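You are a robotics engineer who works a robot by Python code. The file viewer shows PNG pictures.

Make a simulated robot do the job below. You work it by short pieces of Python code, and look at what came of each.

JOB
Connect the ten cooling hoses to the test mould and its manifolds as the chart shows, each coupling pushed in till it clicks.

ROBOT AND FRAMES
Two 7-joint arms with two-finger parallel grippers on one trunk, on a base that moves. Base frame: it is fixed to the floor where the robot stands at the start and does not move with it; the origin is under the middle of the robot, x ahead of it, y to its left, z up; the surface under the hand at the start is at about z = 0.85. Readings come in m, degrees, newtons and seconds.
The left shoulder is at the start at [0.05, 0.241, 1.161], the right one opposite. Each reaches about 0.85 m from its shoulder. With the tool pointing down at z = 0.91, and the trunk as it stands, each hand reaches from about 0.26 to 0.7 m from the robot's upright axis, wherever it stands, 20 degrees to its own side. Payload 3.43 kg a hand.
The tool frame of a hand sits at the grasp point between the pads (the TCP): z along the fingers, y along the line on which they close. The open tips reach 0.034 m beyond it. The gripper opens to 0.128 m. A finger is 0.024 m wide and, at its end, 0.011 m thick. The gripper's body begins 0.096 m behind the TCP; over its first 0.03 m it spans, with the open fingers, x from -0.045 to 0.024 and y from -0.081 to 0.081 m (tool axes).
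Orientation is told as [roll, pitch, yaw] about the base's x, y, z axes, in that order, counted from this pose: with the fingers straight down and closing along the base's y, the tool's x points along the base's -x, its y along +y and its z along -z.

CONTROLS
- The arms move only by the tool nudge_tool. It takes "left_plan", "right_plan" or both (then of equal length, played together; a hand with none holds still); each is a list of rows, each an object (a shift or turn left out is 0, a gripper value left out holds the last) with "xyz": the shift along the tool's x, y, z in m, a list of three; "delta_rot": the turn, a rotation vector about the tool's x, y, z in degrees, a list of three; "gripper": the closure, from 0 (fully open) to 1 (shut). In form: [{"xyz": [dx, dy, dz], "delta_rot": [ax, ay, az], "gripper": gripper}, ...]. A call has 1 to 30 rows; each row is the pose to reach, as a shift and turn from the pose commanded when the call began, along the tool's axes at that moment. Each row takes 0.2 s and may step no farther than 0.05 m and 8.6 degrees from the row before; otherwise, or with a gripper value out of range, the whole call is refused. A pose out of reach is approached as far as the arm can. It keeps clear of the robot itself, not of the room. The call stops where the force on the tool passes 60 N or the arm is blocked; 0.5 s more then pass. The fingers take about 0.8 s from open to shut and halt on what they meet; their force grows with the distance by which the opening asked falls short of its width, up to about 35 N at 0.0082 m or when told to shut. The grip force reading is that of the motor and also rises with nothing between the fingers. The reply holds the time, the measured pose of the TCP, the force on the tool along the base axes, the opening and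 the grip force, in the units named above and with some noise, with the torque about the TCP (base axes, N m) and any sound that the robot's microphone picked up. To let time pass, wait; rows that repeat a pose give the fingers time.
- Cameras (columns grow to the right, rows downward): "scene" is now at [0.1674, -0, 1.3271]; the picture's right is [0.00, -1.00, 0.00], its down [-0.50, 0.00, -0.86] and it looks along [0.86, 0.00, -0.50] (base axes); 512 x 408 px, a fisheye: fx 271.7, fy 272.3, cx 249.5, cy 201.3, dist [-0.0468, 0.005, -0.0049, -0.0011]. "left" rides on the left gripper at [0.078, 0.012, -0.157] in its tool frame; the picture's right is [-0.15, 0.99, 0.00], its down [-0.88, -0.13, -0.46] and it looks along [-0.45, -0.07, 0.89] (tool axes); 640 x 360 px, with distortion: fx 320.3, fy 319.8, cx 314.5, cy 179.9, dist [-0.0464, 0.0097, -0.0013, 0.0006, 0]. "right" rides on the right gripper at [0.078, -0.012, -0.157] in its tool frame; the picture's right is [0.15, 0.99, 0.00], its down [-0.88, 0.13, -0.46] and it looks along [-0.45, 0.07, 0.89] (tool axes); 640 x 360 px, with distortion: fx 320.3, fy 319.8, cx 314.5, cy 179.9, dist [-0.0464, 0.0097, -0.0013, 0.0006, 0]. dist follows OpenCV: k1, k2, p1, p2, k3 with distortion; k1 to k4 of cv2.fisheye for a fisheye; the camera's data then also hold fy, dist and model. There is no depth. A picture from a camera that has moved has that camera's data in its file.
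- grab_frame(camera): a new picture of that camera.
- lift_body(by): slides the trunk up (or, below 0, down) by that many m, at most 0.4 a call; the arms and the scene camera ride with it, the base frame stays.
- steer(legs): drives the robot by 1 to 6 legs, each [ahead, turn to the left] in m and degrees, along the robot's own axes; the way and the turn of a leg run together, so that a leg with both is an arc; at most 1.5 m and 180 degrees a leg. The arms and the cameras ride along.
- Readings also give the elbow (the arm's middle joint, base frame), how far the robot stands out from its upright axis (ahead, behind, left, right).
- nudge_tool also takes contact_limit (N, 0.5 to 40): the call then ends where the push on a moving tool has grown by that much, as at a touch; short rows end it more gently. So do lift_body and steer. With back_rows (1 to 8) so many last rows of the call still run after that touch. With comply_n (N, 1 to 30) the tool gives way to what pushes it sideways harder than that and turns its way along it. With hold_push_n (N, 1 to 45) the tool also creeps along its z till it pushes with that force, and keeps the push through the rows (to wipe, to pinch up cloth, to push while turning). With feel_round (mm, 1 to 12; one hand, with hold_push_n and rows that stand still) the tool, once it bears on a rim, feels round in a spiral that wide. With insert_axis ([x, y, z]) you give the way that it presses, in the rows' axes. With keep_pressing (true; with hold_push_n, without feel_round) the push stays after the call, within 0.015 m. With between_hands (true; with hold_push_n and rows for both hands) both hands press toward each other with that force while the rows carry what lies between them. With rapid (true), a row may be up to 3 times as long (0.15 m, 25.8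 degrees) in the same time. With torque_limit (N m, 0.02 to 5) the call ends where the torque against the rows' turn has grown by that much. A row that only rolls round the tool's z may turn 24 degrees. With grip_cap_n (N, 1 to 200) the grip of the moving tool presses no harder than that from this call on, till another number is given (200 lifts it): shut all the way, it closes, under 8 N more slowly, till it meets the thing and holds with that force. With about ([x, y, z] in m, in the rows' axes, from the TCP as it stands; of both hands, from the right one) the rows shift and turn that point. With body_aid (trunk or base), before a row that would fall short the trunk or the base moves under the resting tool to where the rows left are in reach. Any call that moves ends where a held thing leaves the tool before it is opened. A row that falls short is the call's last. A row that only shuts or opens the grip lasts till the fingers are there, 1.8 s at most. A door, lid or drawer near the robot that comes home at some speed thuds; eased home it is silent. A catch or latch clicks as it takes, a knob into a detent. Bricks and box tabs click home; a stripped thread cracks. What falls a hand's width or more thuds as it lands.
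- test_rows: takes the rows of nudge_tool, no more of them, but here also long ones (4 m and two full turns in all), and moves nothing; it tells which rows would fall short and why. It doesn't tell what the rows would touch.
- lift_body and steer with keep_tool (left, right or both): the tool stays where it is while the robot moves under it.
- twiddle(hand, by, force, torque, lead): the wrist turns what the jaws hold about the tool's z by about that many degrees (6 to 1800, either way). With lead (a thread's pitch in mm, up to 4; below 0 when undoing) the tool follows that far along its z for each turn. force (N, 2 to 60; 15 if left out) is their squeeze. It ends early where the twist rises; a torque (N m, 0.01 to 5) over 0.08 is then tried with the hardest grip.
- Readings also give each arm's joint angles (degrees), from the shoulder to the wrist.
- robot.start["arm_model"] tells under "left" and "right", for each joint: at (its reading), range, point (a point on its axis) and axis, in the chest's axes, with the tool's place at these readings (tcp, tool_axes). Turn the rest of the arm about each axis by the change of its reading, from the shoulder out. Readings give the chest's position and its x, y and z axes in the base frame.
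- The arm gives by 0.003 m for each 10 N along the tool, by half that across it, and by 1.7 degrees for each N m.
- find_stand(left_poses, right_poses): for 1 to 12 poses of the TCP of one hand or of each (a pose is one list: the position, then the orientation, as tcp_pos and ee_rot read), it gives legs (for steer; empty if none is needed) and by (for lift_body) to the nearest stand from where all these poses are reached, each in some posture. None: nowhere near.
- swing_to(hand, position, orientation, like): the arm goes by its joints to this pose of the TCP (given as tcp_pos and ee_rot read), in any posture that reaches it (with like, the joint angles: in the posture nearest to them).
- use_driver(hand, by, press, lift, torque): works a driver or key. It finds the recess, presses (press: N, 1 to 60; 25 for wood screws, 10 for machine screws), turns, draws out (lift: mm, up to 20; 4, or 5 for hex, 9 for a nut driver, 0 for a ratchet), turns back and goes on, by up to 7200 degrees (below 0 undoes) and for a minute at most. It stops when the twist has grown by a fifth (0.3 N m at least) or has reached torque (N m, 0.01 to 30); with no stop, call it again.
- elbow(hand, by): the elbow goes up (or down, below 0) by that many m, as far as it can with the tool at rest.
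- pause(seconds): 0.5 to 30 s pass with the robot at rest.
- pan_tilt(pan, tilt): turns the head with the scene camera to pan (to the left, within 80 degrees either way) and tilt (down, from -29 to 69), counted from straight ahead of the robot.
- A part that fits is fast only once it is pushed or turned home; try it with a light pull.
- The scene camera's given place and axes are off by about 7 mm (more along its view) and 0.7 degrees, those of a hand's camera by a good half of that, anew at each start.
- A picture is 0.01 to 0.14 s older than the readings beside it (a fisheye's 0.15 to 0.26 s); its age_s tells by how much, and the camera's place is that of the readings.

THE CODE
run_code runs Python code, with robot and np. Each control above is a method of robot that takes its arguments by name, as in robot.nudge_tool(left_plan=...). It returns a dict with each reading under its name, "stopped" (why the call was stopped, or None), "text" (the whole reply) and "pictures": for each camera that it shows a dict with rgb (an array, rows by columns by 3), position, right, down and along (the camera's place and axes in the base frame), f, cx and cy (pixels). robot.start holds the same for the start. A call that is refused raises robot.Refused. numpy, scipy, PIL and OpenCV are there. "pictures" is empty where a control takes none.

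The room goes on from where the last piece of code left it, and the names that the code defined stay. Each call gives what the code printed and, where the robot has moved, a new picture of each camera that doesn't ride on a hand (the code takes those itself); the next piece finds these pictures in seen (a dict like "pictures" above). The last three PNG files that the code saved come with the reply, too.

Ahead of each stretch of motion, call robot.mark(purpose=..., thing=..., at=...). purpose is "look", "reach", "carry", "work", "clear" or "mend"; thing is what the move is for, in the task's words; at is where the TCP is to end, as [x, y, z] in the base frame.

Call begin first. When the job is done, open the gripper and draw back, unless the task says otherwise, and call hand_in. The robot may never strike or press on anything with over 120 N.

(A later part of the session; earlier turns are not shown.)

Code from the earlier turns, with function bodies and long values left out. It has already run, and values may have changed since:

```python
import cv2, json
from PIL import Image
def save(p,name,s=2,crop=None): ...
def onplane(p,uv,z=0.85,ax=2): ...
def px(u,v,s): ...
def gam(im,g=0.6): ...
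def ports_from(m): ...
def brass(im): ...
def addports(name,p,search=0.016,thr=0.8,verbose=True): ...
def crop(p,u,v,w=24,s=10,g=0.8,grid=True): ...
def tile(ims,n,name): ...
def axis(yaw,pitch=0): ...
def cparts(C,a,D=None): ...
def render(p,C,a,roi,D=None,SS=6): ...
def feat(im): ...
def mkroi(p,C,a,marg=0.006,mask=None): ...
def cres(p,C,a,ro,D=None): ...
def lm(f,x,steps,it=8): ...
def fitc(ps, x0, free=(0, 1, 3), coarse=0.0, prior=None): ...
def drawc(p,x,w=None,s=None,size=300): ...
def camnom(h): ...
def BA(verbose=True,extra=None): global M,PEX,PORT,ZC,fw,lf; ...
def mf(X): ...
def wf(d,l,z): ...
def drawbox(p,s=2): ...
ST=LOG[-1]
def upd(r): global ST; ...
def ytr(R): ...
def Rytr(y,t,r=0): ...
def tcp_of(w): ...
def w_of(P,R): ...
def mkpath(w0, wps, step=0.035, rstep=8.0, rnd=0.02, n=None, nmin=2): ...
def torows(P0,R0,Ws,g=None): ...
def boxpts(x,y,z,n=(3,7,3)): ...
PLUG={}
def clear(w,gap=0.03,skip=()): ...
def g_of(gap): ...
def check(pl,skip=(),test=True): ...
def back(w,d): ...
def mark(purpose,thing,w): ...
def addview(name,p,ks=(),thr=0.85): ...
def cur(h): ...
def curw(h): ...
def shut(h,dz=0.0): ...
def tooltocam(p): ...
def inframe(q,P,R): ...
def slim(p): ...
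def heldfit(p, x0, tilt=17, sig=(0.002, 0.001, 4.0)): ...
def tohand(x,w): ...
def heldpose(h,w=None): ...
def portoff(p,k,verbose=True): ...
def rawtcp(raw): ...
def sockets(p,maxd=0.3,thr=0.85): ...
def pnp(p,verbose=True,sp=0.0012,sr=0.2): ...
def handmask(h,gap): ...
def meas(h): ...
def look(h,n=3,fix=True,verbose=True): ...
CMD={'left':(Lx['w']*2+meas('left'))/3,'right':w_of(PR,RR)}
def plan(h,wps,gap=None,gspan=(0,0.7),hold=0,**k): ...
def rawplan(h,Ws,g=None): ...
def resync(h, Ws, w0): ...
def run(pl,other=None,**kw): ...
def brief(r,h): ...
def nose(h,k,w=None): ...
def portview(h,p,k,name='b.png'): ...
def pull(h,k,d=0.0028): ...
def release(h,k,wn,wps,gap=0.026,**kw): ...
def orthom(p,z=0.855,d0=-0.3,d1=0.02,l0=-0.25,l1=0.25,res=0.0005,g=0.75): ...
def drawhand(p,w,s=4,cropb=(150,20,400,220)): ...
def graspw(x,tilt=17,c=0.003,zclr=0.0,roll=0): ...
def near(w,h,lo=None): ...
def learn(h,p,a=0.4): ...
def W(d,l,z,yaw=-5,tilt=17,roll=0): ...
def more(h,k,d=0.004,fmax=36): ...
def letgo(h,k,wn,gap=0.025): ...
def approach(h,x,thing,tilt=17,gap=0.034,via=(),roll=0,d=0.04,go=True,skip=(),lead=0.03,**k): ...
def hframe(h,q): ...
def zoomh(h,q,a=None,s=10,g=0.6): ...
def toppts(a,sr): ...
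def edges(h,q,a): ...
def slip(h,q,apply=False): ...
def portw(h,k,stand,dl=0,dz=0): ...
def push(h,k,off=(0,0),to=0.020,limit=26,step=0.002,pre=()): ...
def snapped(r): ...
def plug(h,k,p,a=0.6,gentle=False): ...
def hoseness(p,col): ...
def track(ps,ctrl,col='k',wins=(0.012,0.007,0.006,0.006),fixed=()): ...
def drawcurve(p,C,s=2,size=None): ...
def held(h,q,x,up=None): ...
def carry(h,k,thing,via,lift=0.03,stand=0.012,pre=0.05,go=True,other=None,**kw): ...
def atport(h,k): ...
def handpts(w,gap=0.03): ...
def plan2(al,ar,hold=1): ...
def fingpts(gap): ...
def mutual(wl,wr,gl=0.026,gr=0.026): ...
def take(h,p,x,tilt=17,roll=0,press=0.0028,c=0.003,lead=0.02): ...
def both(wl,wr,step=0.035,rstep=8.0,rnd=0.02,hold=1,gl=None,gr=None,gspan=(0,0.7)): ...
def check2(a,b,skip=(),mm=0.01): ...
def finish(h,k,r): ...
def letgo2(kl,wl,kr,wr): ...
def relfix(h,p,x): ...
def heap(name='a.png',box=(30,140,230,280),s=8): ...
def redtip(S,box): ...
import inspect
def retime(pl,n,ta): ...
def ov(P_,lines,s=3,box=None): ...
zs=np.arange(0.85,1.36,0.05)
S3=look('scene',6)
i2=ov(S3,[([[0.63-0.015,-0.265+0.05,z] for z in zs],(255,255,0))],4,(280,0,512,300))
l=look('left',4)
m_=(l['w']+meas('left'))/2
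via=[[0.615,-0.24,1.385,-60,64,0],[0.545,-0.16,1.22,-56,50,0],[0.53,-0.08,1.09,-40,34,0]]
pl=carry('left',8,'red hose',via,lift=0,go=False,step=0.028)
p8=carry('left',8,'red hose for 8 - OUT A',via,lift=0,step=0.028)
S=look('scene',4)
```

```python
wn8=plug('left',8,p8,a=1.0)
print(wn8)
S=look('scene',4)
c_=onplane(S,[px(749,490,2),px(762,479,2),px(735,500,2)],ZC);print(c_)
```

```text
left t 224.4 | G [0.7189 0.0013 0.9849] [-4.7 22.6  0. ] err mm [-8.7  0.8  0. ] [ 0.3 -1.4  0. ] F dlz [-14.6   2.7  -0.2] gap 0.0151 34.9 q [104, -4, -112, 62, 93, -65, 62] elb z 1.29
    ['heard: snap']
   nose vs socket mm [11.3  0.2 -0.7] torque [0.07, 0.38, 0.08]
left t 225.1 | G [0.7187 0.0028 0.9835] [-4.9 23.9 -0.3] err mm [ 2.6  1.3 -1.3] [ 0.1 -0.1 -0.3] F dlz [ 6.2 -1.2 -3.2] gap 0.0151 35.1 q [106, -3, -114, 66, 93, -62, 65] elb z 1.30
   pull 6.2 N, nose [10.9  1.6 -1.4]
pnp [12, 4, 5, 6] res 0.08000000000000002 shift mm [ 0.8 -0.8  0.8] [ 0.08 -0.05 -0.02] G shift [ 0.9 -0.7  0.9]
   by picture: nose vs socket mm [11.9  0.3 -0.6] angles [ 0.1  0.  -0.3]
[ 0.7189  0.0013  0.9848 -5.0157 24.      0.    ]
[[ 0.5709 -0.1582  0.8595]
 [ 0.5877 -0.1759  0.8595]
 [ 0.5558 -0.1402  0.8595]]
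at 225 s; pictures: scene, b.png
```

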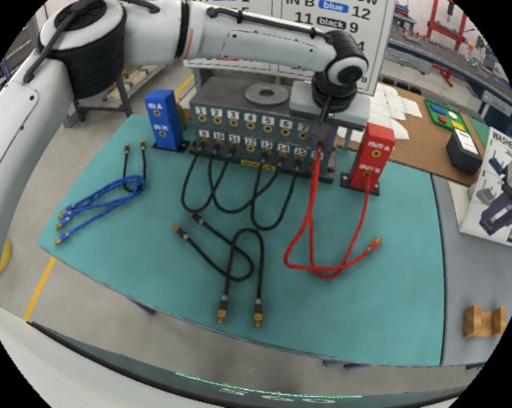

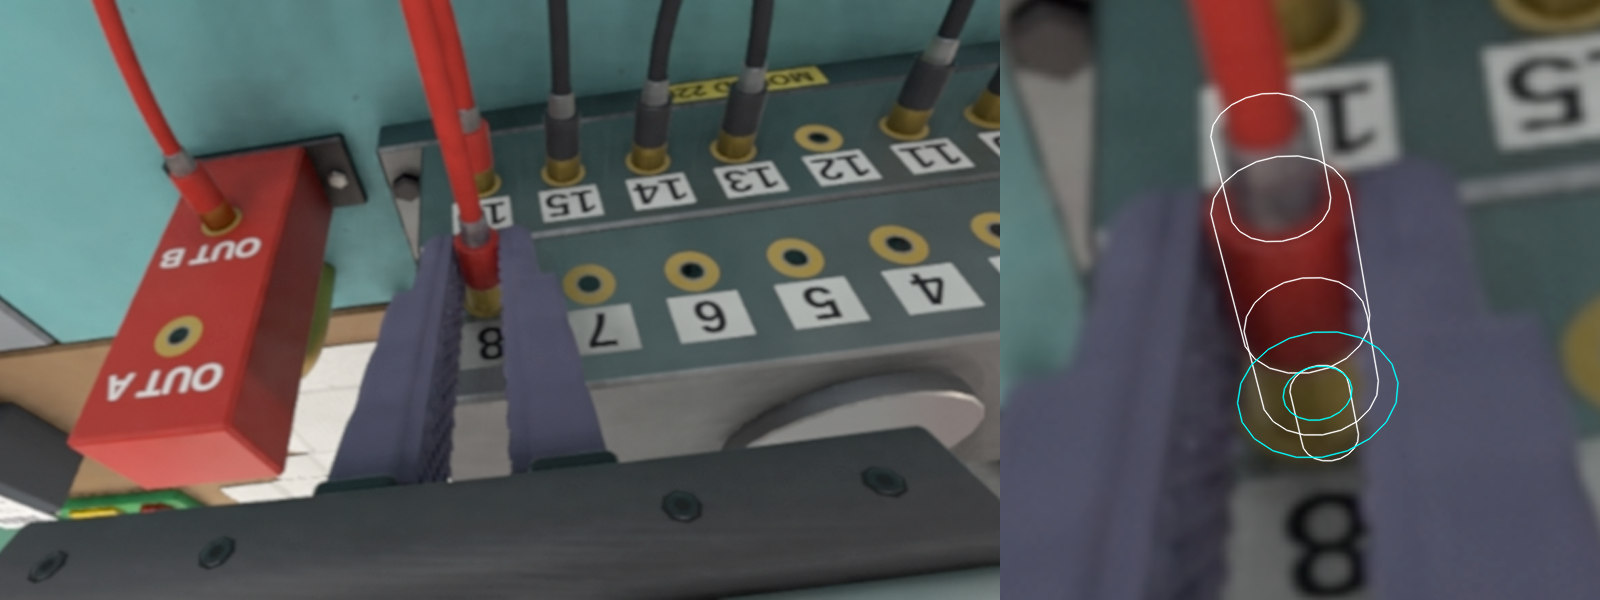

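```python
S=heap('a.png',(45,135,165,255),9)
xr,e=fitc([S],[0.571,-0.158,ZC,-48,0],coarse=0.006);print(xr,e)
o=orthom(S,0.86,-0.45,0.05,0.15,0.55);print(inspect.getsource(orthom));print(type(o))
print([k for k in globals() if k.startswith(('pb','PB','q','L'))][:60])
```

```text
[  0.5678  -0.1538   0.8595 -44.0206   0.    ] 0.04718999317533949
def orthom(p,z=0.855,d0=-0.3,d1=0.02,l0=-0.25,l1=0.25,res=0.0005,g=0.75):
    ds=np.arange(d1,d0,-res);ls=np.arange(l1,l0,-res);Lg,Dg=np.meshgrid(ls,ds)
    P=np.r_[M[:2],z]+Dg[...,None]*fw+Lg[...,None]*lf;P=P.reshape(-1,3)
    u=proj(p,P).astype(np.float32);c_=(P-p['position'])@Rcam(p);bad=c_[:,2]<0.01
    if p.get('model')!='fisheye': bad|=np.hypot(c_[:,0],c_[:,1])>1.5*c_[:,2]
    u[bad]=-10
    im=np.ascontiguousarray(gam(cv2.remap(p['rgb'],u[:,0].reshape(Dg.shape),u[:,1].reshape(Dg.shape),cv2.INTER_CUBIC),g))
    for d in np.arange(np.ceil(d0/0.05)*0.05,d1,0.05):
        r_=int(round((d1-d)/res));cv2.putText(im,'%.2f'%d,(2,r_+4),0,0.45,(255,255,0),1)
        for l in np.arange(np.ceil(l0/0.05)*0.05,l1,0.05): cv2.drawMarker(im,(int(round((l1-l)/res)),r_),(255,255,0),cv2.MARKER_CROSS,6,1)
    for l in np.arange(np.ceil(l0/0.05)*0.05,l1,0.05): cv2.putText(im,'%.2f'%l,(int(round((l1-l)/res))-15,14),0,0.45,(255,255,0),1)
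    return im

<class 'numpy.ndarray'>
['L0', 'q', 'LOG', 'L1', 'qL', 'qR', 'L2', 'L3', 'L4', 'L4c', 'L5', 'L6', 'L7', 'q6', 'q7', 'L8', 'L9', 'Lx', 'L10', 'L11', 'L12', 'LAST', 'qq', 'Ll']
at 225 s; pictures: a.png
```

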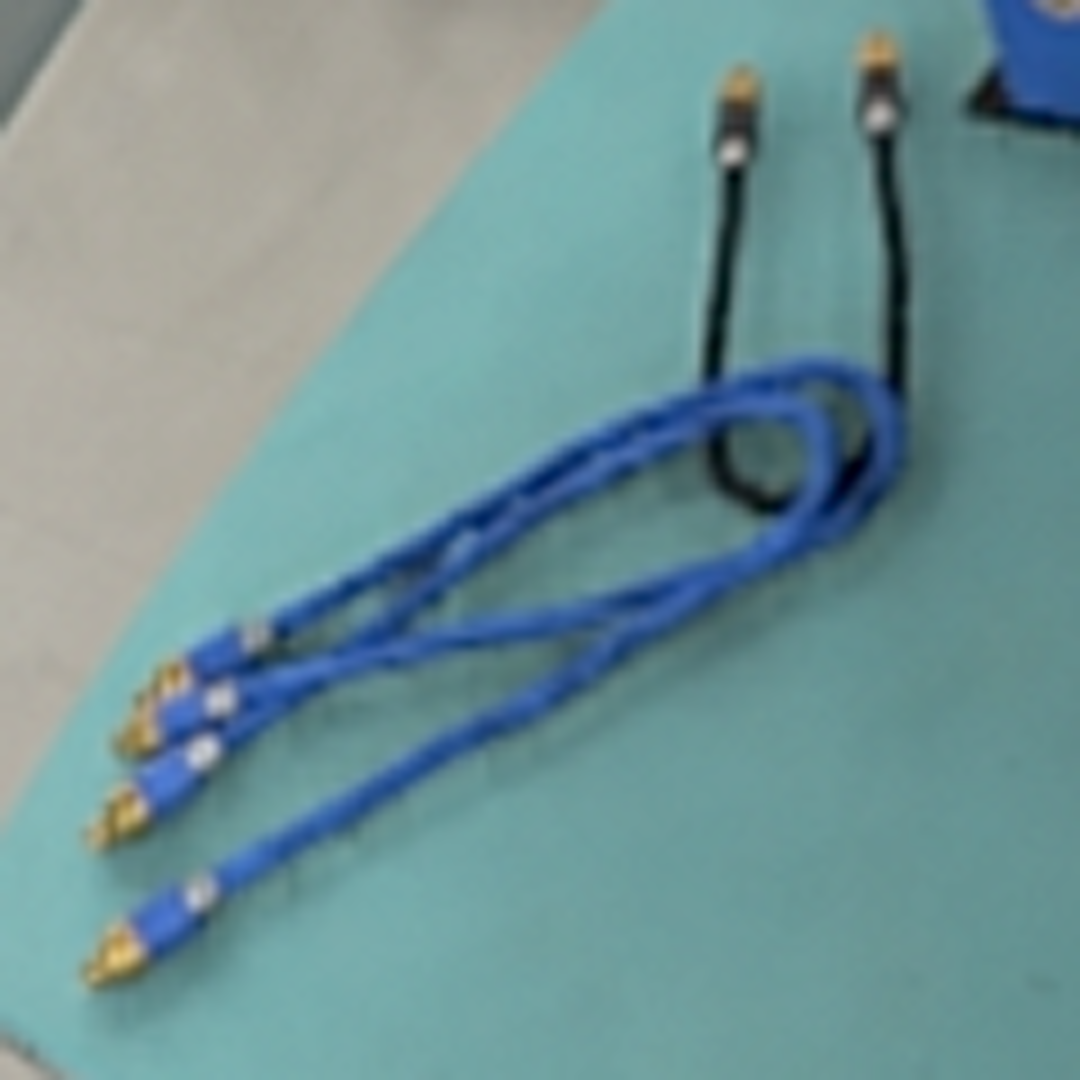

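```python
cp=lambda u,v:((u+0.5)/9-0.5+45,(v+0.5)/9-0.5+135)
for nm,(a_,b_) in dict(Bbb=((203,890),(92,972)),Bba=((205,750),(95,838)),Bab=((220,700),(122,745)),Baa=((255,637),(150,700))).items():
    X=onplane(S,[cp(*a_),cp(*b_)],ZC);print(nm,X[:,:2].round(3).tolist(),np.degrees(np.arctan2(*(X[1]-X[0])[1::-1])).round(0),np.linalg.norm(X[1]-X[0]).round(3))
X=onplane(S,[cp(203,890),cp(92,972)],ZC);hd=np.degrees(np.arctan2(*(X[1]-X[0])[1::-1]));c0=X[0]+(X[1]-X[0])*0.33
xb,e=fitc([S],[c0[0],c0[1],ZC,hd,0],coarse=0.006);print(xb,e,mf(xb[:3]))
Image.fromarray(np.hstack([drawc(S,xb,w=20,size=600),drawc(S,xr,w=20,size=600)])).save('a.png')
Image.fromarray(orthom(S,0.86,-0.45,0.05,-0.35,0.55,res=0.00065)).save('b.png')
```

```text
Bbb [[0.444, 0.572], [0.407, 0.6]] 142.0 0.046
Bba [[0.486, 0.601], [0.447, 0.628]] 146.0 0.047
Bab [[0.503, 0.607], [0.479, 0.638]] 128.0 0.04
Baa [[0.527, 0.607], [0.496, 0.637]] 136.0 0.043
[  0.4314   0.5801   0.8595 141.5552   0.    ] 0.06827929774617161 [[-0.3555  0.4111  0.8595]]
at 225 s; pictures: a.png, b.png
```

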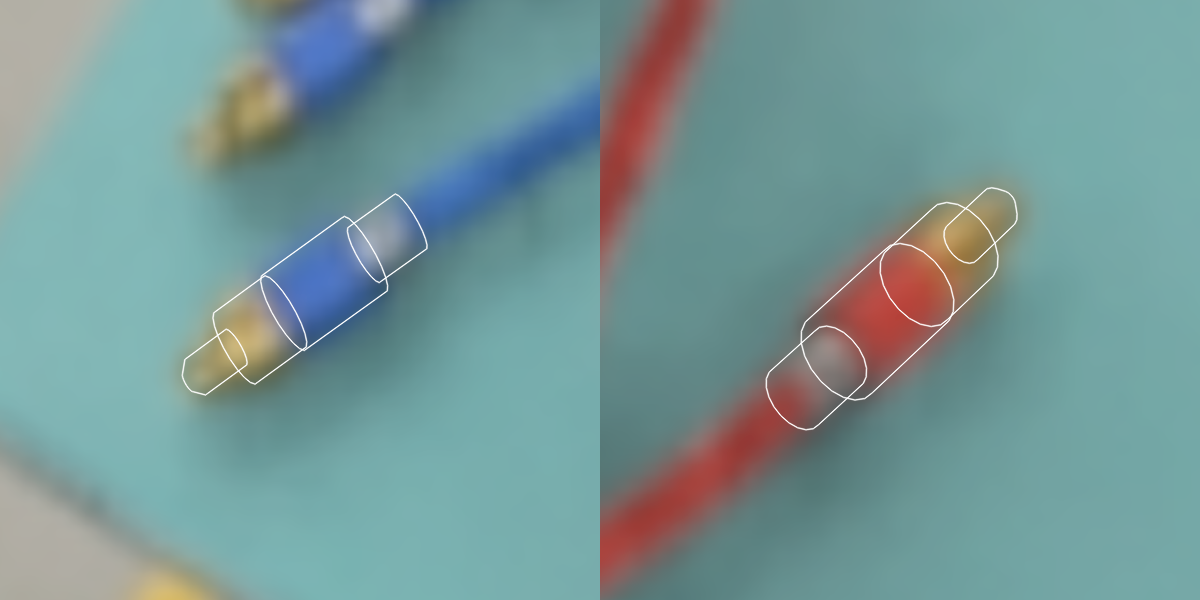

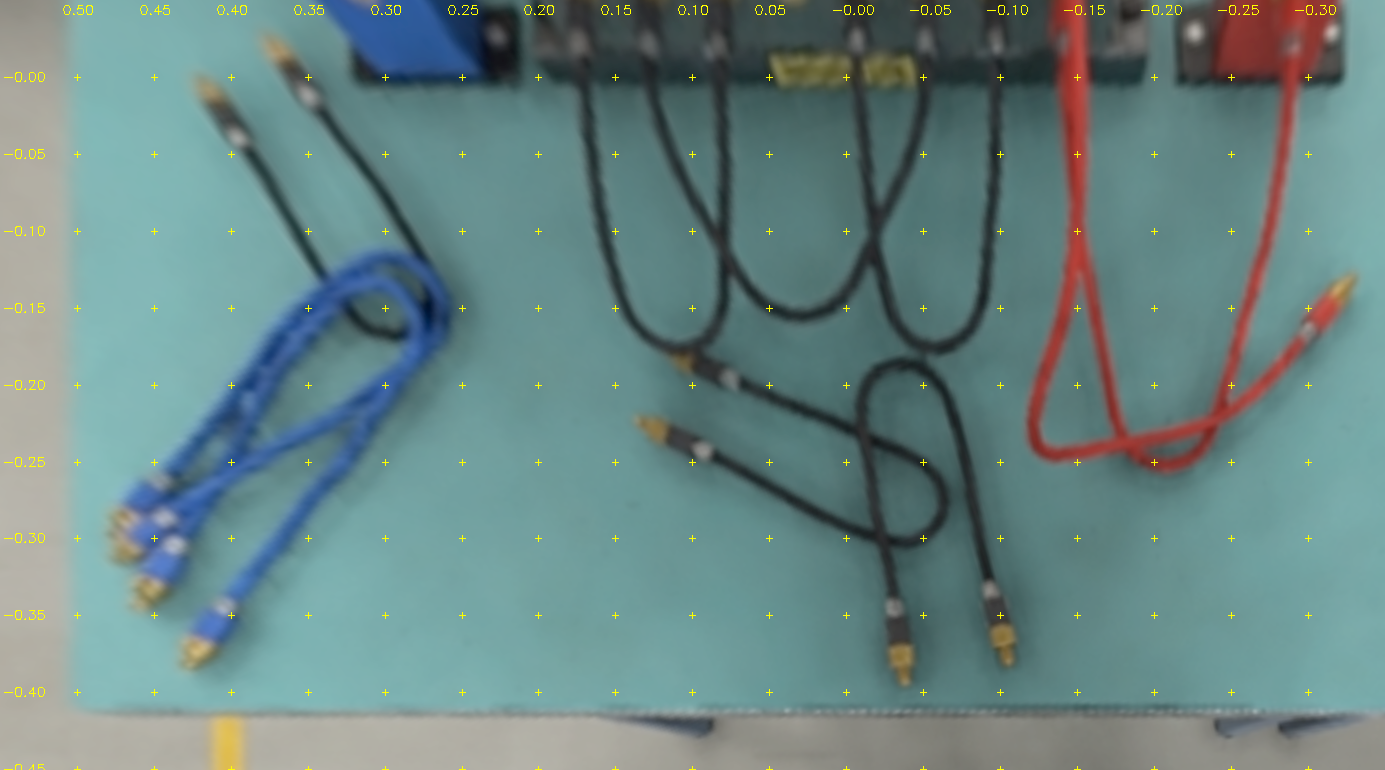

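```python
wgb=graspw(xb,18);wgr=graspw(xr,17)
save_=CMD['left'].copy();PLUG[8]='left'
al=dict(wps=[back(wn8,0.045),back(wn8,0.06)+[-0.03,0.05,0.02,5,0,0],[0.54,0.40,1.03,85,18,0],back(wgb,0.08),back(wgb,0.04)])
ar=dict(wps=[CMD['right']+[0,0.01,0,0,0,0],back(wgr,0.10)+[0,-0.03,0,0,0,0],back(wgr,0.07),back(wgr,0.04)],gap=0.034)
a,b=plan2(al,ar);print(check2(a,b,skip=(8,)))
Ws=np.r_[a['Ws'][::2],[wgb]];print(robot.test_rows(left_plan=torows(a['P0'],a['R0'],Ws))['text'][:500])
```

```text
rows 26 min clearance (0.0122, 'mould') at row 0 end (0.2019, 'in')
rows 26 min clearance (0.0521, 'hOB') at row 24 end (0.0521, 'hOB')
hands apart min 0.234 at row 2, end 0.475 grip points up to 0.734 apart
  test: every row is in reach
True
every row is in reach
at 225 s; pictures: scene
```

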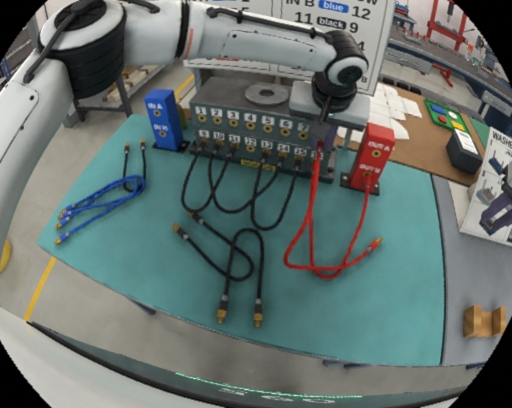

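```python
letgo('left',8,wn8)
al['gap']=0.034;al['gspan']=(0.3,0.8)
a,b=plan2(al,ar);ok=check2(a,b,skip=(8,))
if ok:
    mark('reach','free end of the red hose (right hand) and blue hose (left hand)',wgr);run(a,b)
    pR=look('right');learn('right',pR);xr2,e=fitc([pR],xr,coarse=0.003);print(xr2,e,((xr2-xr)*[1e3,1e3,1e3,1,1]).round(1))
    pL=look('left');learn('left',pL);xb2,e=fitc([pL],xb,coarse=0.006);print(xb2,e,((xb2-xb)*[1e3,1e3,1e3,1,1]).round(1))
    def show(p,x,name): Image.fromarray(np.hstack([gam(cv2.resize(p['rgb'],(1067,600),interpolation=cv2.INTER_CUBIC)[:,33:1033],0.8),drawc(p,x,size=600)])).save(name)
    show(pR,xr2,'a.png');show(pL,xb2,'b.png')
```

```text
left t 225.9 | G [0.7165 0.0008 0.985 ] [-4.9 24.  -0.3] err mm [-2.4 -0.4  0.2] [ 0.2 -0.  -0.3] F dlz [-1.  -0.2  0.2] gap 0.0251 0.0 q [106, -3, -114, 66, 93, -62, 65] elb z 1.30
rows 26 min clearance (0.0099, 'mould') at row 0 end (0.2019, 'in')
rows 26 min clearance (0.0521, 'hOB') at row 24 end (0.0521, 'hOB')
hands apart min 0.233 at row 2, end 0.475 grip points up to 0.734 apart
  test: every row is in reach
left t 231.4 | G [0.4337 0.5759 0.8957] [141.7  18.2   0.3] err mm [-4.5  1.2  0.4] [0.2 0.2 0.3] F dlz [0.3 0.5 0.1] gap 0.0341 0.0 q [105, 79, -122, 99, 84, -90, 160] elb z 1.24
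right t 231.4 | G [ 0.5604 -0.1487  0.896 ] [-44.2  17.1  -0.3] err mm [-1.6 -0.5  0.6] [-0.2  0.1 -0.3] F dlz [-0.1  0.1  0.1] gap 0.0333 0.1 q [73, 41, -85, 114, 61, -98, 117] elb z 1.16
[  0.5677  -0.1536   0.8595 -43.884    0.    ] 0.07147542376239212 [-0.1  0.2  0.   0.1  0. ]
[  0.431    0.5807   0.8595 142.4164   0.    ] 0.06160782262182264 [-0.5  0.6  0.   0.9  0. ]
at 231 s; pictures: scene, a.png, b.png
```

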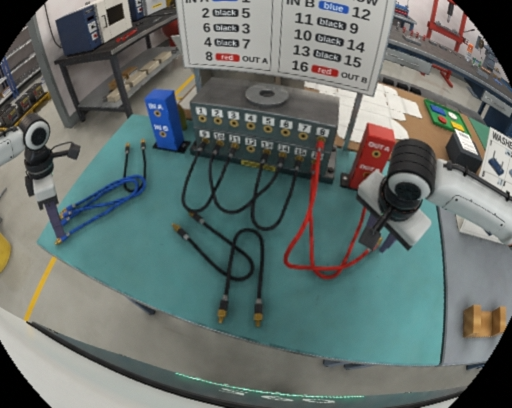

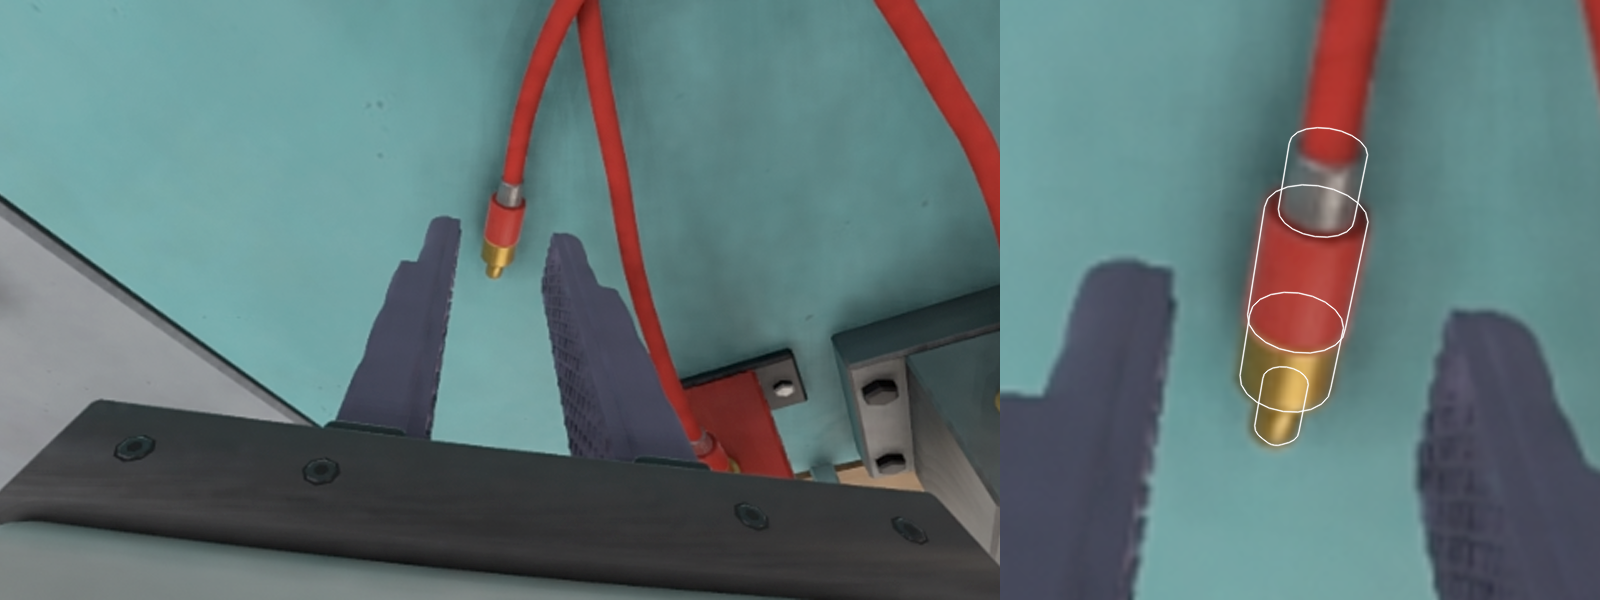

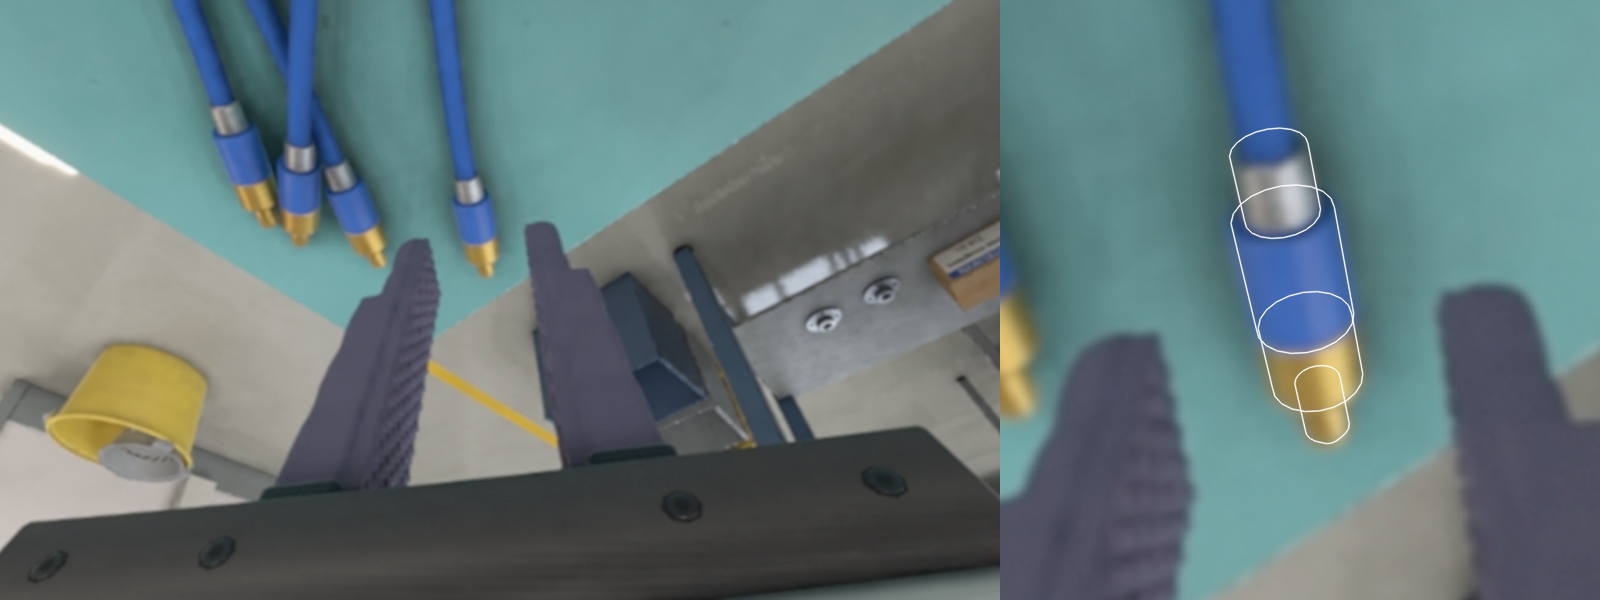

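```python
print((CMD['left']-pL['w']).round(4),(CMD['right']-pR['w']).round(4))
mark('reach','free end of the red hose',graspw(xr2,17))
q=take('right',pR,relfix('right',pR,xr2),tilt=17,press=0.0024)
if 0.0135<ST['right_finger_gap']<0.016:
    pOA=carry('right','OA','red hose for 8 - OUT A',[W(-0.13,-0.285,0.965,-18,17)],lift=0.035)
```

```text
[ 0.0027 -0.0008 -0.0002 -0.0945 -0.1401 -0.1568] [ 0.0006  0.0001 -0.0005  0.1052 -0.1337  0.1378]
right t 232.9 | G [ 0.5703 -0.1554  0.8567] [-43.7  16.7   0. ] err mm [-0.7  0.7  2. ] [ 0.2 -0.3  0. ] F dlz [-1.7  0.3  3.3] gap 0.0331 0.1 q [70, 41, -87, 110, 57, -92, 114] elb z 1.14
right t 233.8 | G [ 0.5704 -0.1548  0.8572] [-43.7  16.5   0.1] err mm [-0.5  1.2  2.5] [ 0.1 -0.5  0.1] F dlz [-0.9  1.4  5.5] gap 0.0152 35.4 q [70, 41, -87, 110, 57, -92, 114] elb z 1.14
   in hand [-0.0038  0.      0.0021  0.      0.    ] 0.21 | up by picture pose 0.0010
rows 10 min clearance (0.03, 'out') at row 8 end (0.03, 'out')
  test: every row is in reach
right t 235.9 | G [ 0.6839 -0.1243  0.9848] [-4.9 16.8  0.3] err mm [0.2 1.9 0.5] [ 0.1 -0.2  0.3] F dlz [ 0.2  0.3 -1.3] gap 0.0152 34.9 q [84, 37, -79, 93, 71, -89, 61] elb z 1.20
pnp [12, 5, 6, 7] res 0.06 shift mm [ 0.6 -0.6  0.3] [-0.02 -0.   -0.1 ] G shift [ 0.6 -0.9  0.3]
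   edges [128.5 144.1 170.3] model [128.3 145.1 171.3] shift [-0.3 -0.5 -0.2] -> along,up mm [-0.  -0.2] pitch 0.3
   by picture: nose vs socket mm [-11.2   0.8   0.5] angles [ 0.  -0.1  0.3]
at 236 s; pictures: scene, b.png
```

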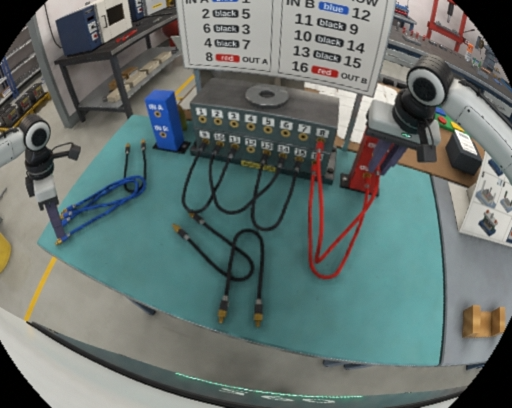

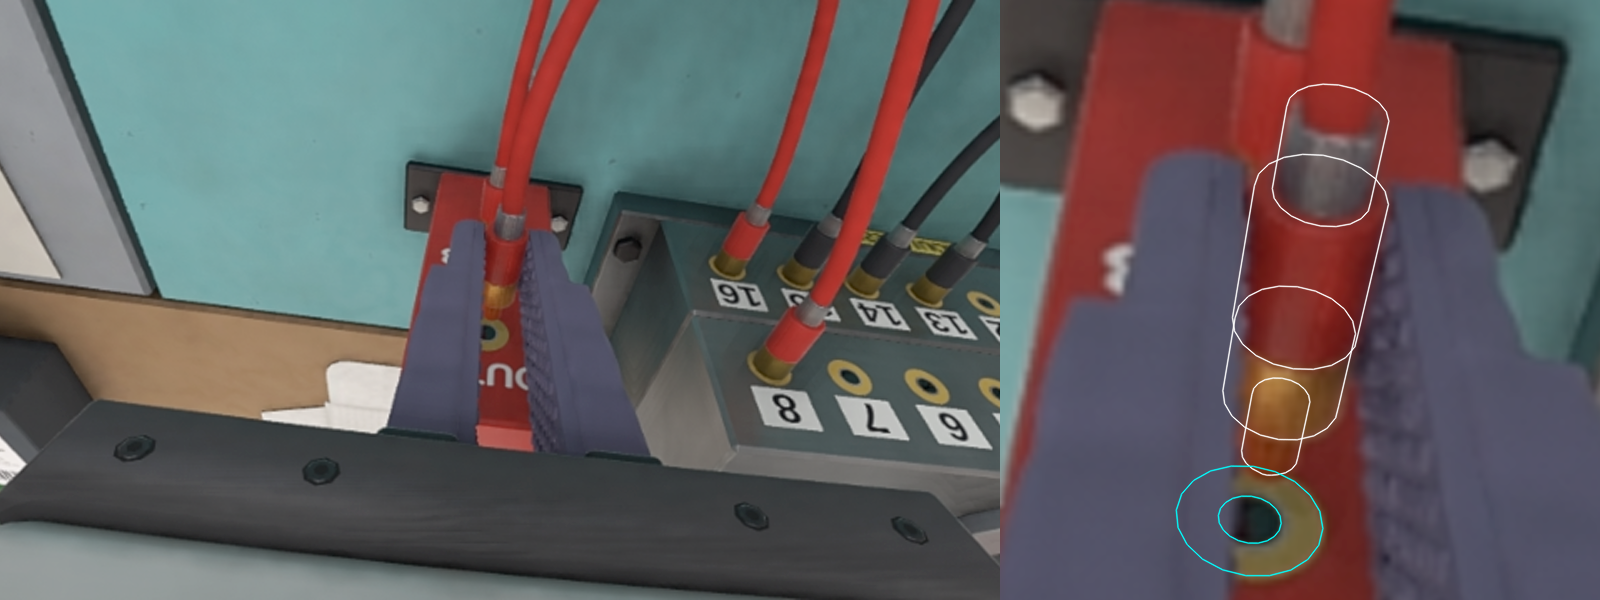

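```python
wnOA=plug('right','OA',pOA)
print(wnOA)
```

```text
right t 239.1 | G [ 0.7072 -0.1277  0.9842] [-4.9 15.8 -0.3] err mm [-8.4  1.2 -0.1] [ 0.1 -1.2 -0.3] F dlz [-16.6  -1.   -0.4] gap 0.0152 35.4 q [84, 33, -79, 84, 71, -88, 56] elb z 1.20
    ['heard: snap']
   nose vs socket mm [11.5  0.5 -0.7] torque [0.02, 0.31, -0.02]
right t 239.8 | G [ 0.7075 -0.1278  0.984 ] [-5.  17.2 -0. ] err mm [ 3.1  0.1 -0.3] [ 0.   0.2 -0. ] F dlz [ 5.3  1.9 -2.4] gap 0.0152 35.1 q [85, 35, -81, 87, 71, -87, 58] elb z 1.21
   pull 5.3 N, nose [11.8  0.4 -0.2]
pnp [6, 7] res 0.06 shift mm [0.7 0.2 0.3] [-0.01 -0.07 -0.06] G shift [0.9 0.  0.4]
   by picture: nose vs socket mm [12.1 -0.5  0.3] angles [-0.1  0.4 -0. ]
[ 0.7072 -0.1282  0.9843 -5.0157 17.      0.    ]
at 240 s; pictures: scene, b.png
```

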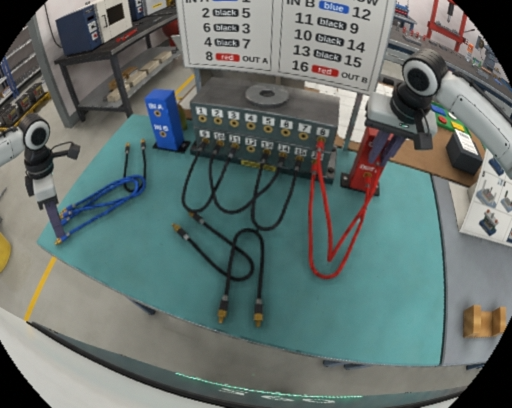

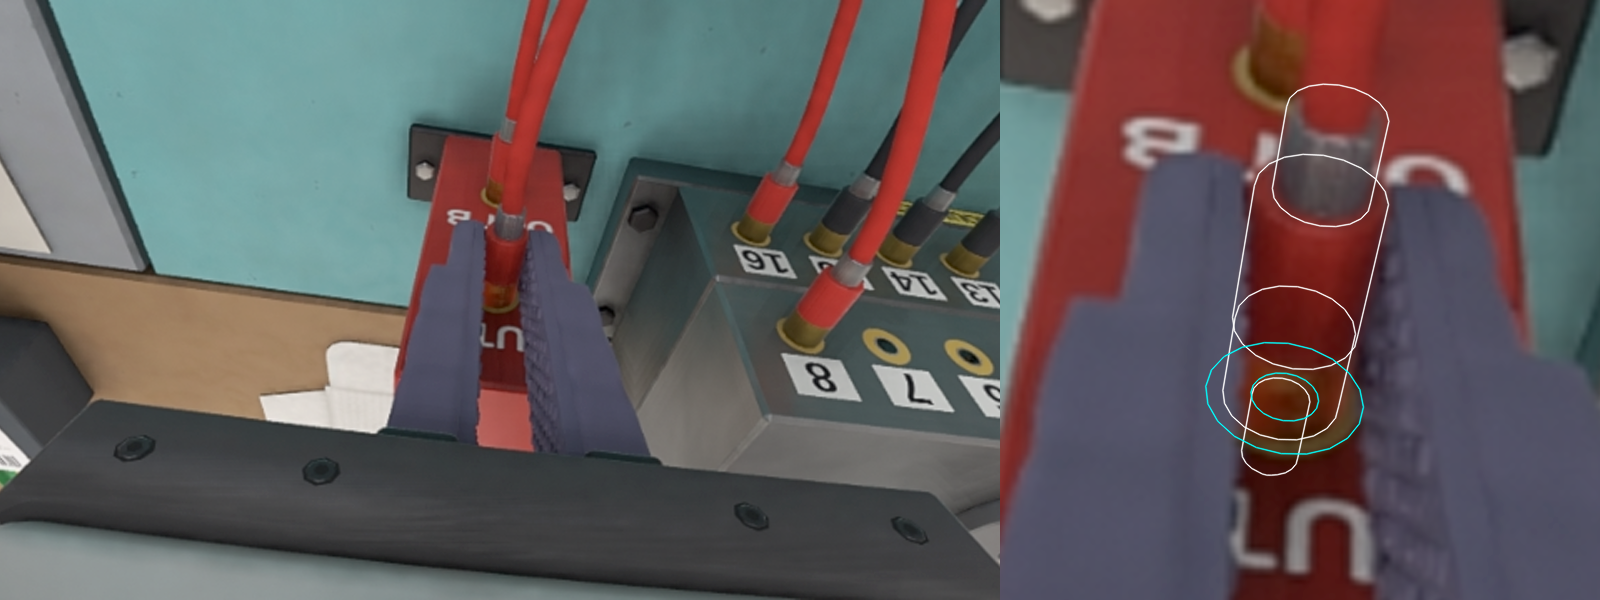

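```python
letgo('right','OA',wnOA)
pl=plan('right',[back(wnOA,0.045),[0.60,-0.17,1.04,-5,17,0]],gap=0.025);check(pl,('OA',));mark('clear','coupling in socket OUT A',pl['Ws'][-1]);run(pl)
pL=look('left');learn('left',pL,0.6);xb2,e=fitc([pL],xb2);print(xb2,e,(CMD['left']-pL['w']).round(4))
mark('reach','blue hose for IN B - 12',graspw(xb2,18))
q=take('left',pL,relfix('left',pL,xb2),tilt=18,press=0.0025)
for hd in(-10,-30,-45):
    pl=plan('left',[CMD['left']+[0,0,0.035,0,0,0],[0.50,0.53,1.0,115,22,0],[0.575,0.48,1.11,60,35,0],[0.545,0.54,1.32,hd+10,58,0],[0.53,0.55,1.42,hd,66,0]],step=0.03,hold=1);check(pl)
```

```text
right t 240.6 | G [ 0.707  -0.1288  0.9833] [-4.9 16.9 -0.1] err mm [-0.1 -0.6 -1. ] [ 0.1 -0.1 -0.1] F dlz [ 0.   0.7 -0.2] gap 0.0249 0.1 q [85, 34, -81, 86, 71, -87, 57] elb z 1.21
rows 7 min clearance (0.0089, 'out') at row 0 end (0.1101, 'out')
  test: every row is in reach
right t 242.4 | G [ 0.5981 -0.1713  1.0393] [-4.9 16.9 -0.1] err mm [-1.9 -1.3 -0.7] [ 0.1 -0.1 -0.1] F dlz [ 0.3 -0.8  0.7] gap 0.0249 0.1 q [88, 51, -75, 114, 79, -96, 67] elb z 1.23
[  0.431    0.5807   0.8595 142.3122   0.    ] 0.05886120518267298 [ 0.0008 -0.0003 -0.0002 -0.0138 -0.0452 -0.0462]
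left t 243.8 | G [0.4278 0.5822 0.857 ] [142.3  17.9  -0.2] err mm [-1.  -0.6  2.3] [ 0.  -0.1 -0.2] F dlz [0.4 0.9 4.3] gap 0.0337 0.1 q [100, 79, -123, 97, 82, -84, 160] elb z 1.22
left t 244.8 | G [0.4289 0.5815 0.8565] [142.3  17.9  -0.1] err mm [ 0.1 -1.3  1.8] [-0.  -0.1 -0.1] F dlz [-0.5 -0.3  5.4] gap 0.0147 34.6 q [100, 79, -123, 97, 83, -84, 160] elb z 1.22
   in hand [-0.003   0.0003  0.0026  0.      0.    ] 0.11 | up by picture pose 0.0016
rows 28 min clearance (0.197, 'in') at row 4 end (0.4375, 'chart')
  test: every row is in reach
rows 30 min clearance (0.1969, 'in') at row 4 end (0.4388, 'chart')
  test: every row is in reach
rows 32 min clearance (0.1969, 'in') at row 4 end (0.435, 'chart')
  test: left hand would fall short: row 26 (row 26: joint 3, 6 at its end (1 is at the shoulder); short by 0.017 m and 203.0 degrees; another posture of the arm reaches the last pose; with body_aid the robot looks for a place from which the rows are in reach)
at 245 s; pictures: scene, b.png
```

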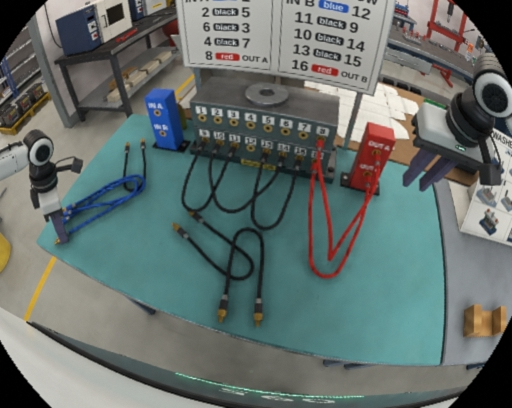

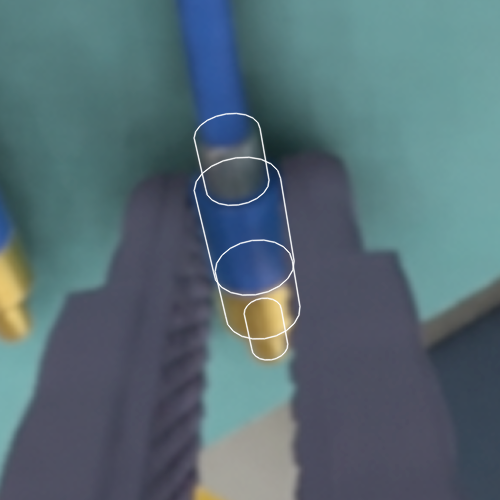

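```python
pl=plan('left',[CMD['left']+[0,0,0.035,0,0,0],[0.50,0.53,1.0,115,22,0],[0.575,0.48,1.11,60,35,0],[0.56,0.51,1.23,22,48,0]],step=0.03)
check(pl)
if 'every row is in reach' in pl['test']['text']:
    mark('carry','blue hose for IN B - 12',pl['Ws'][-1]);run(pl);S=heap('a.png',(5,20,185,260),5)
```

```text
rows 20 min clearance (0.1969, 'in') at row 4 end (0.291, 'in')
  test: every row is in reach
left t 249.2 | G [0.5594 0.5084 1.2312] [22.4 48.  -0.1] err mm [-0.6 -1.6  1.2] [ 0.4  0.  -0.1] F dlz [ 0.3  1.1 -1.7] gap 0.0147 34.4 q [134, 86, -95, 124, 74, -94, 53] elb z 1.25
at 249 s; pictures: scene, a.png
```

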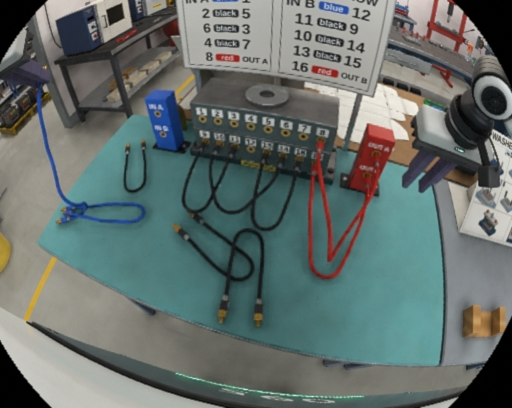

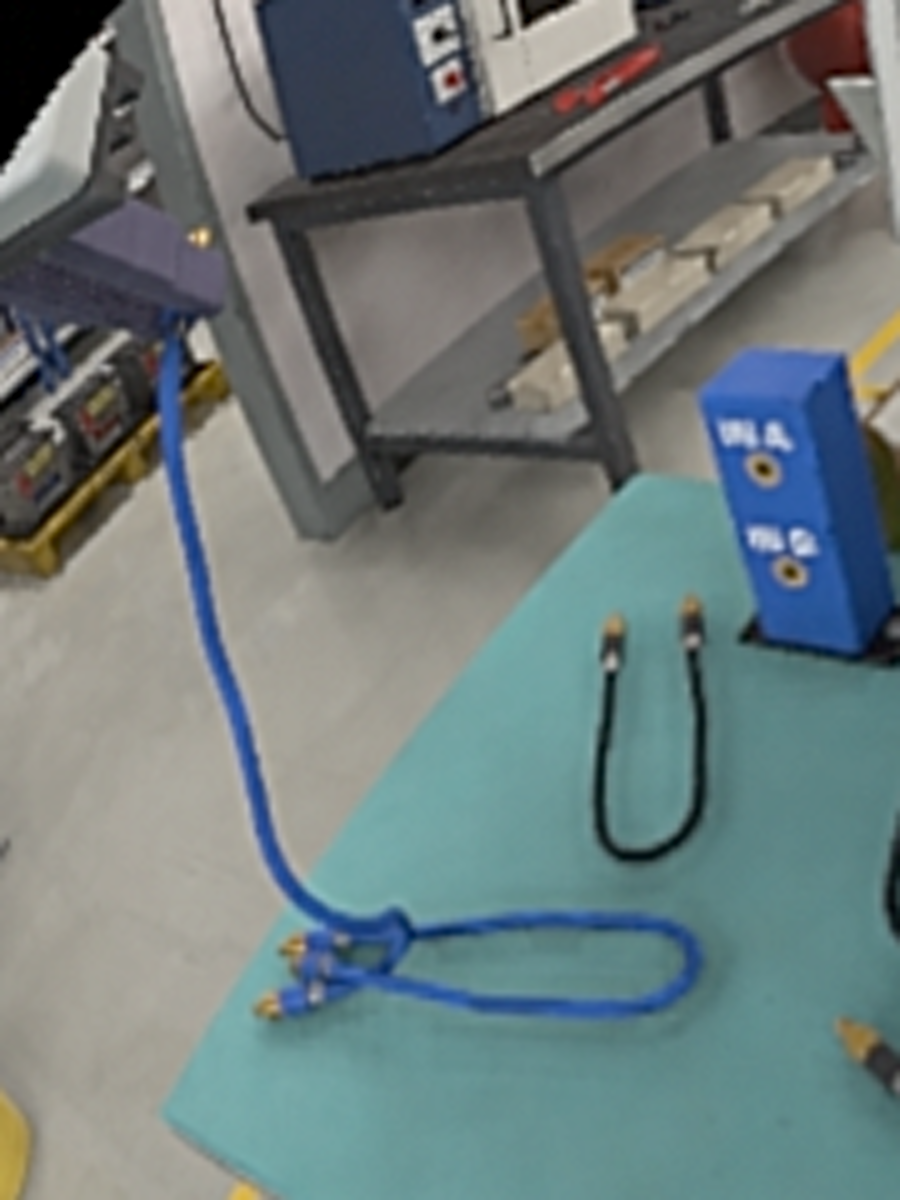

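```python
S=look('scene',16);im=S['rgb'].astype(np.float32);sh=np.clip(im+1.0*(im-cv2.GaussianBlur(im,(0,0),1.0)),0,255).astype(np.uint8)
c=sh[185:235,48:112];Image.fromarray(cv2.resize(gam(c,0.75),None,fx=18,fy=18,interpolation=cv2.INTER_LANCZOS4)).save('a.png')
Image.fromarray(orthom(S,0.86,-0.45,0.05,0.05,0.55,res=0.0005)).save('b.png')
l=look('left',2);save(gam(l['rgb'],0.8),'c.png',1.5)
```

```text
at 249 s; pictures: a.png, b.png, c.png
```

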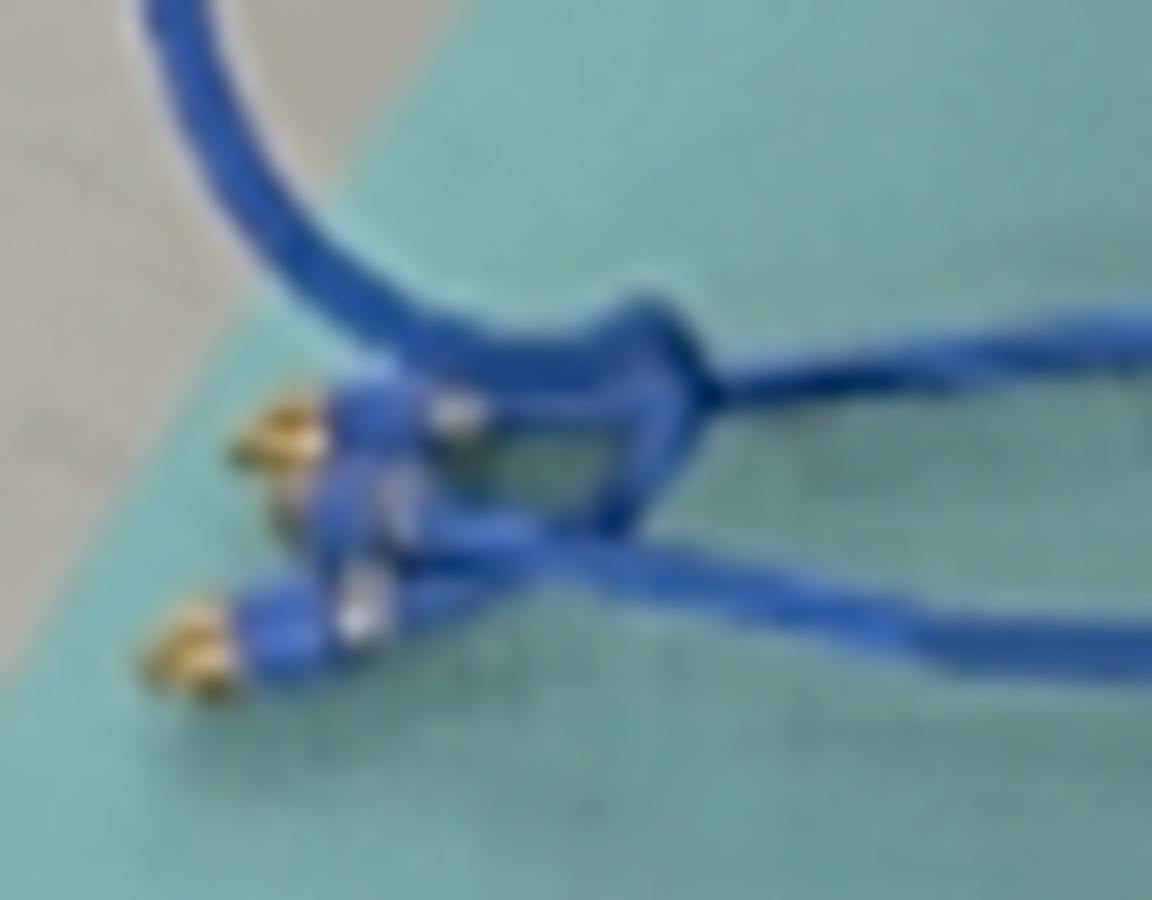

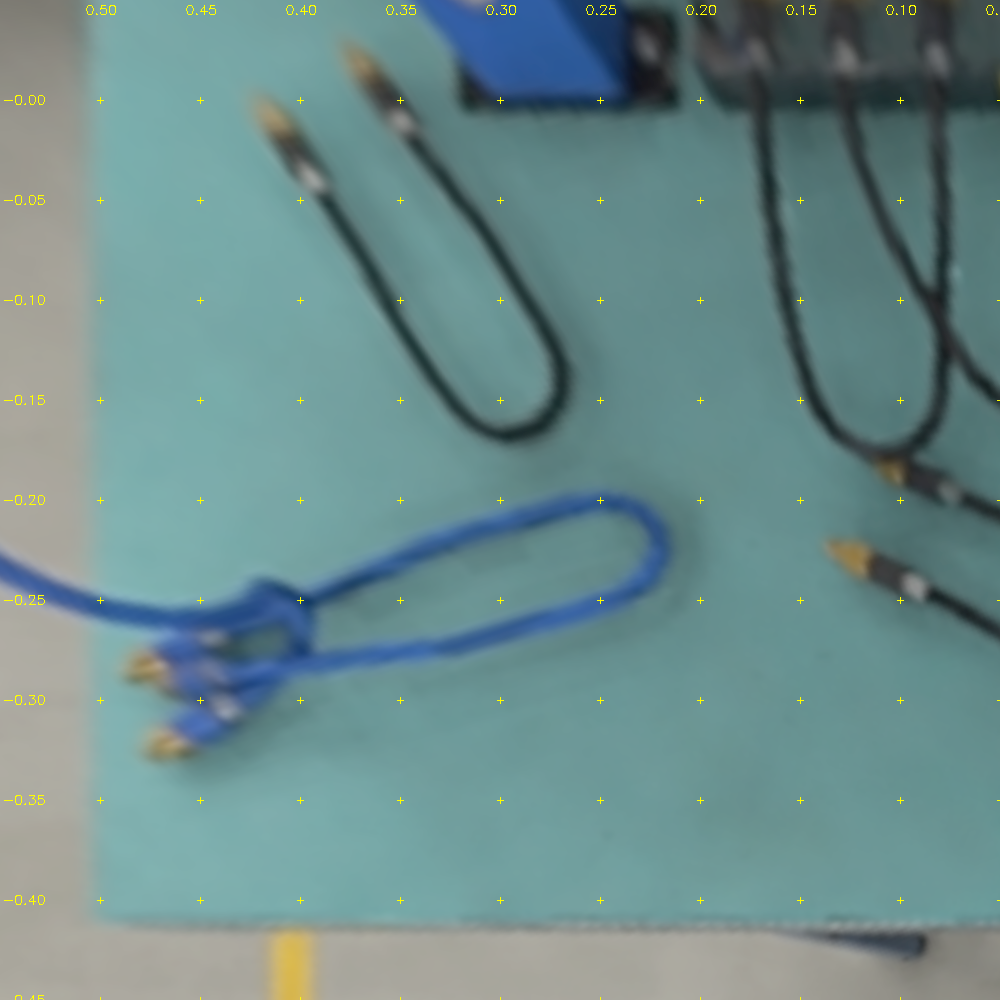

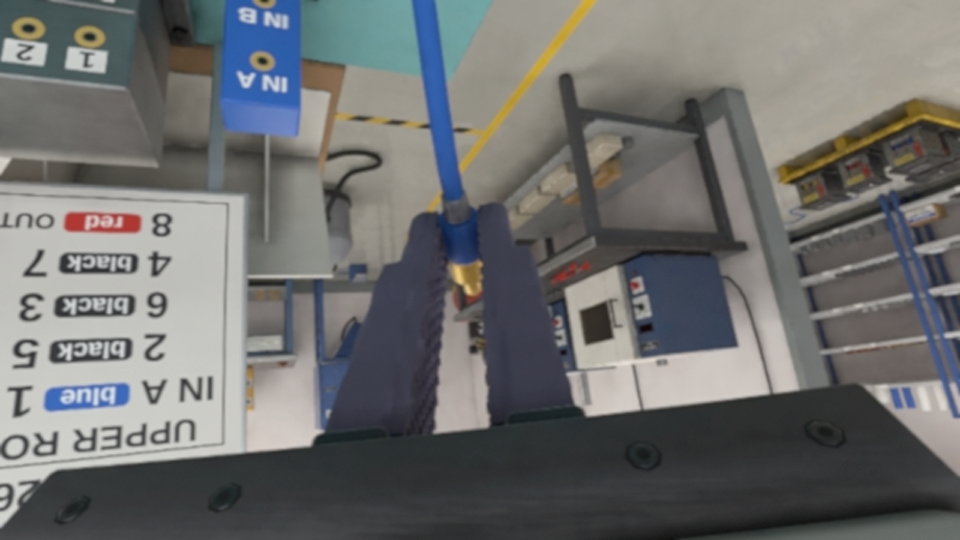

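```python
pl=plan('left',[[0.55,0.53,1.30,5,56,0],[0.545,0.535,1.37,-10,64,0]],step=0.018)
check(pl)
if 'every row is in reach' in pl['test']['text']:
    mark('carry','blue hose for IN B - 12',pl['Ws'][-1]);run(pl);S=heap('a.png',(5,100,185,260),6)
```

```text
rows 10 min clearance (0.2948, 'in') at row 0 end (0.4084, 'chart')
  test: every row is in reach
left t 251.6 | G [0.5435 0.5341 1.3707] [-9.7 64.1  0.2] err mm [-1.5 -0.9  0.7] [0.3 0.1 0.2] F dlz [-0.3 -0.  -0.4] gap 0.0147 34.7 q [140, 93, -82, 102, 99, -83, 3] elb z 1.23
at 252 s; pictures: scene, a.png
```

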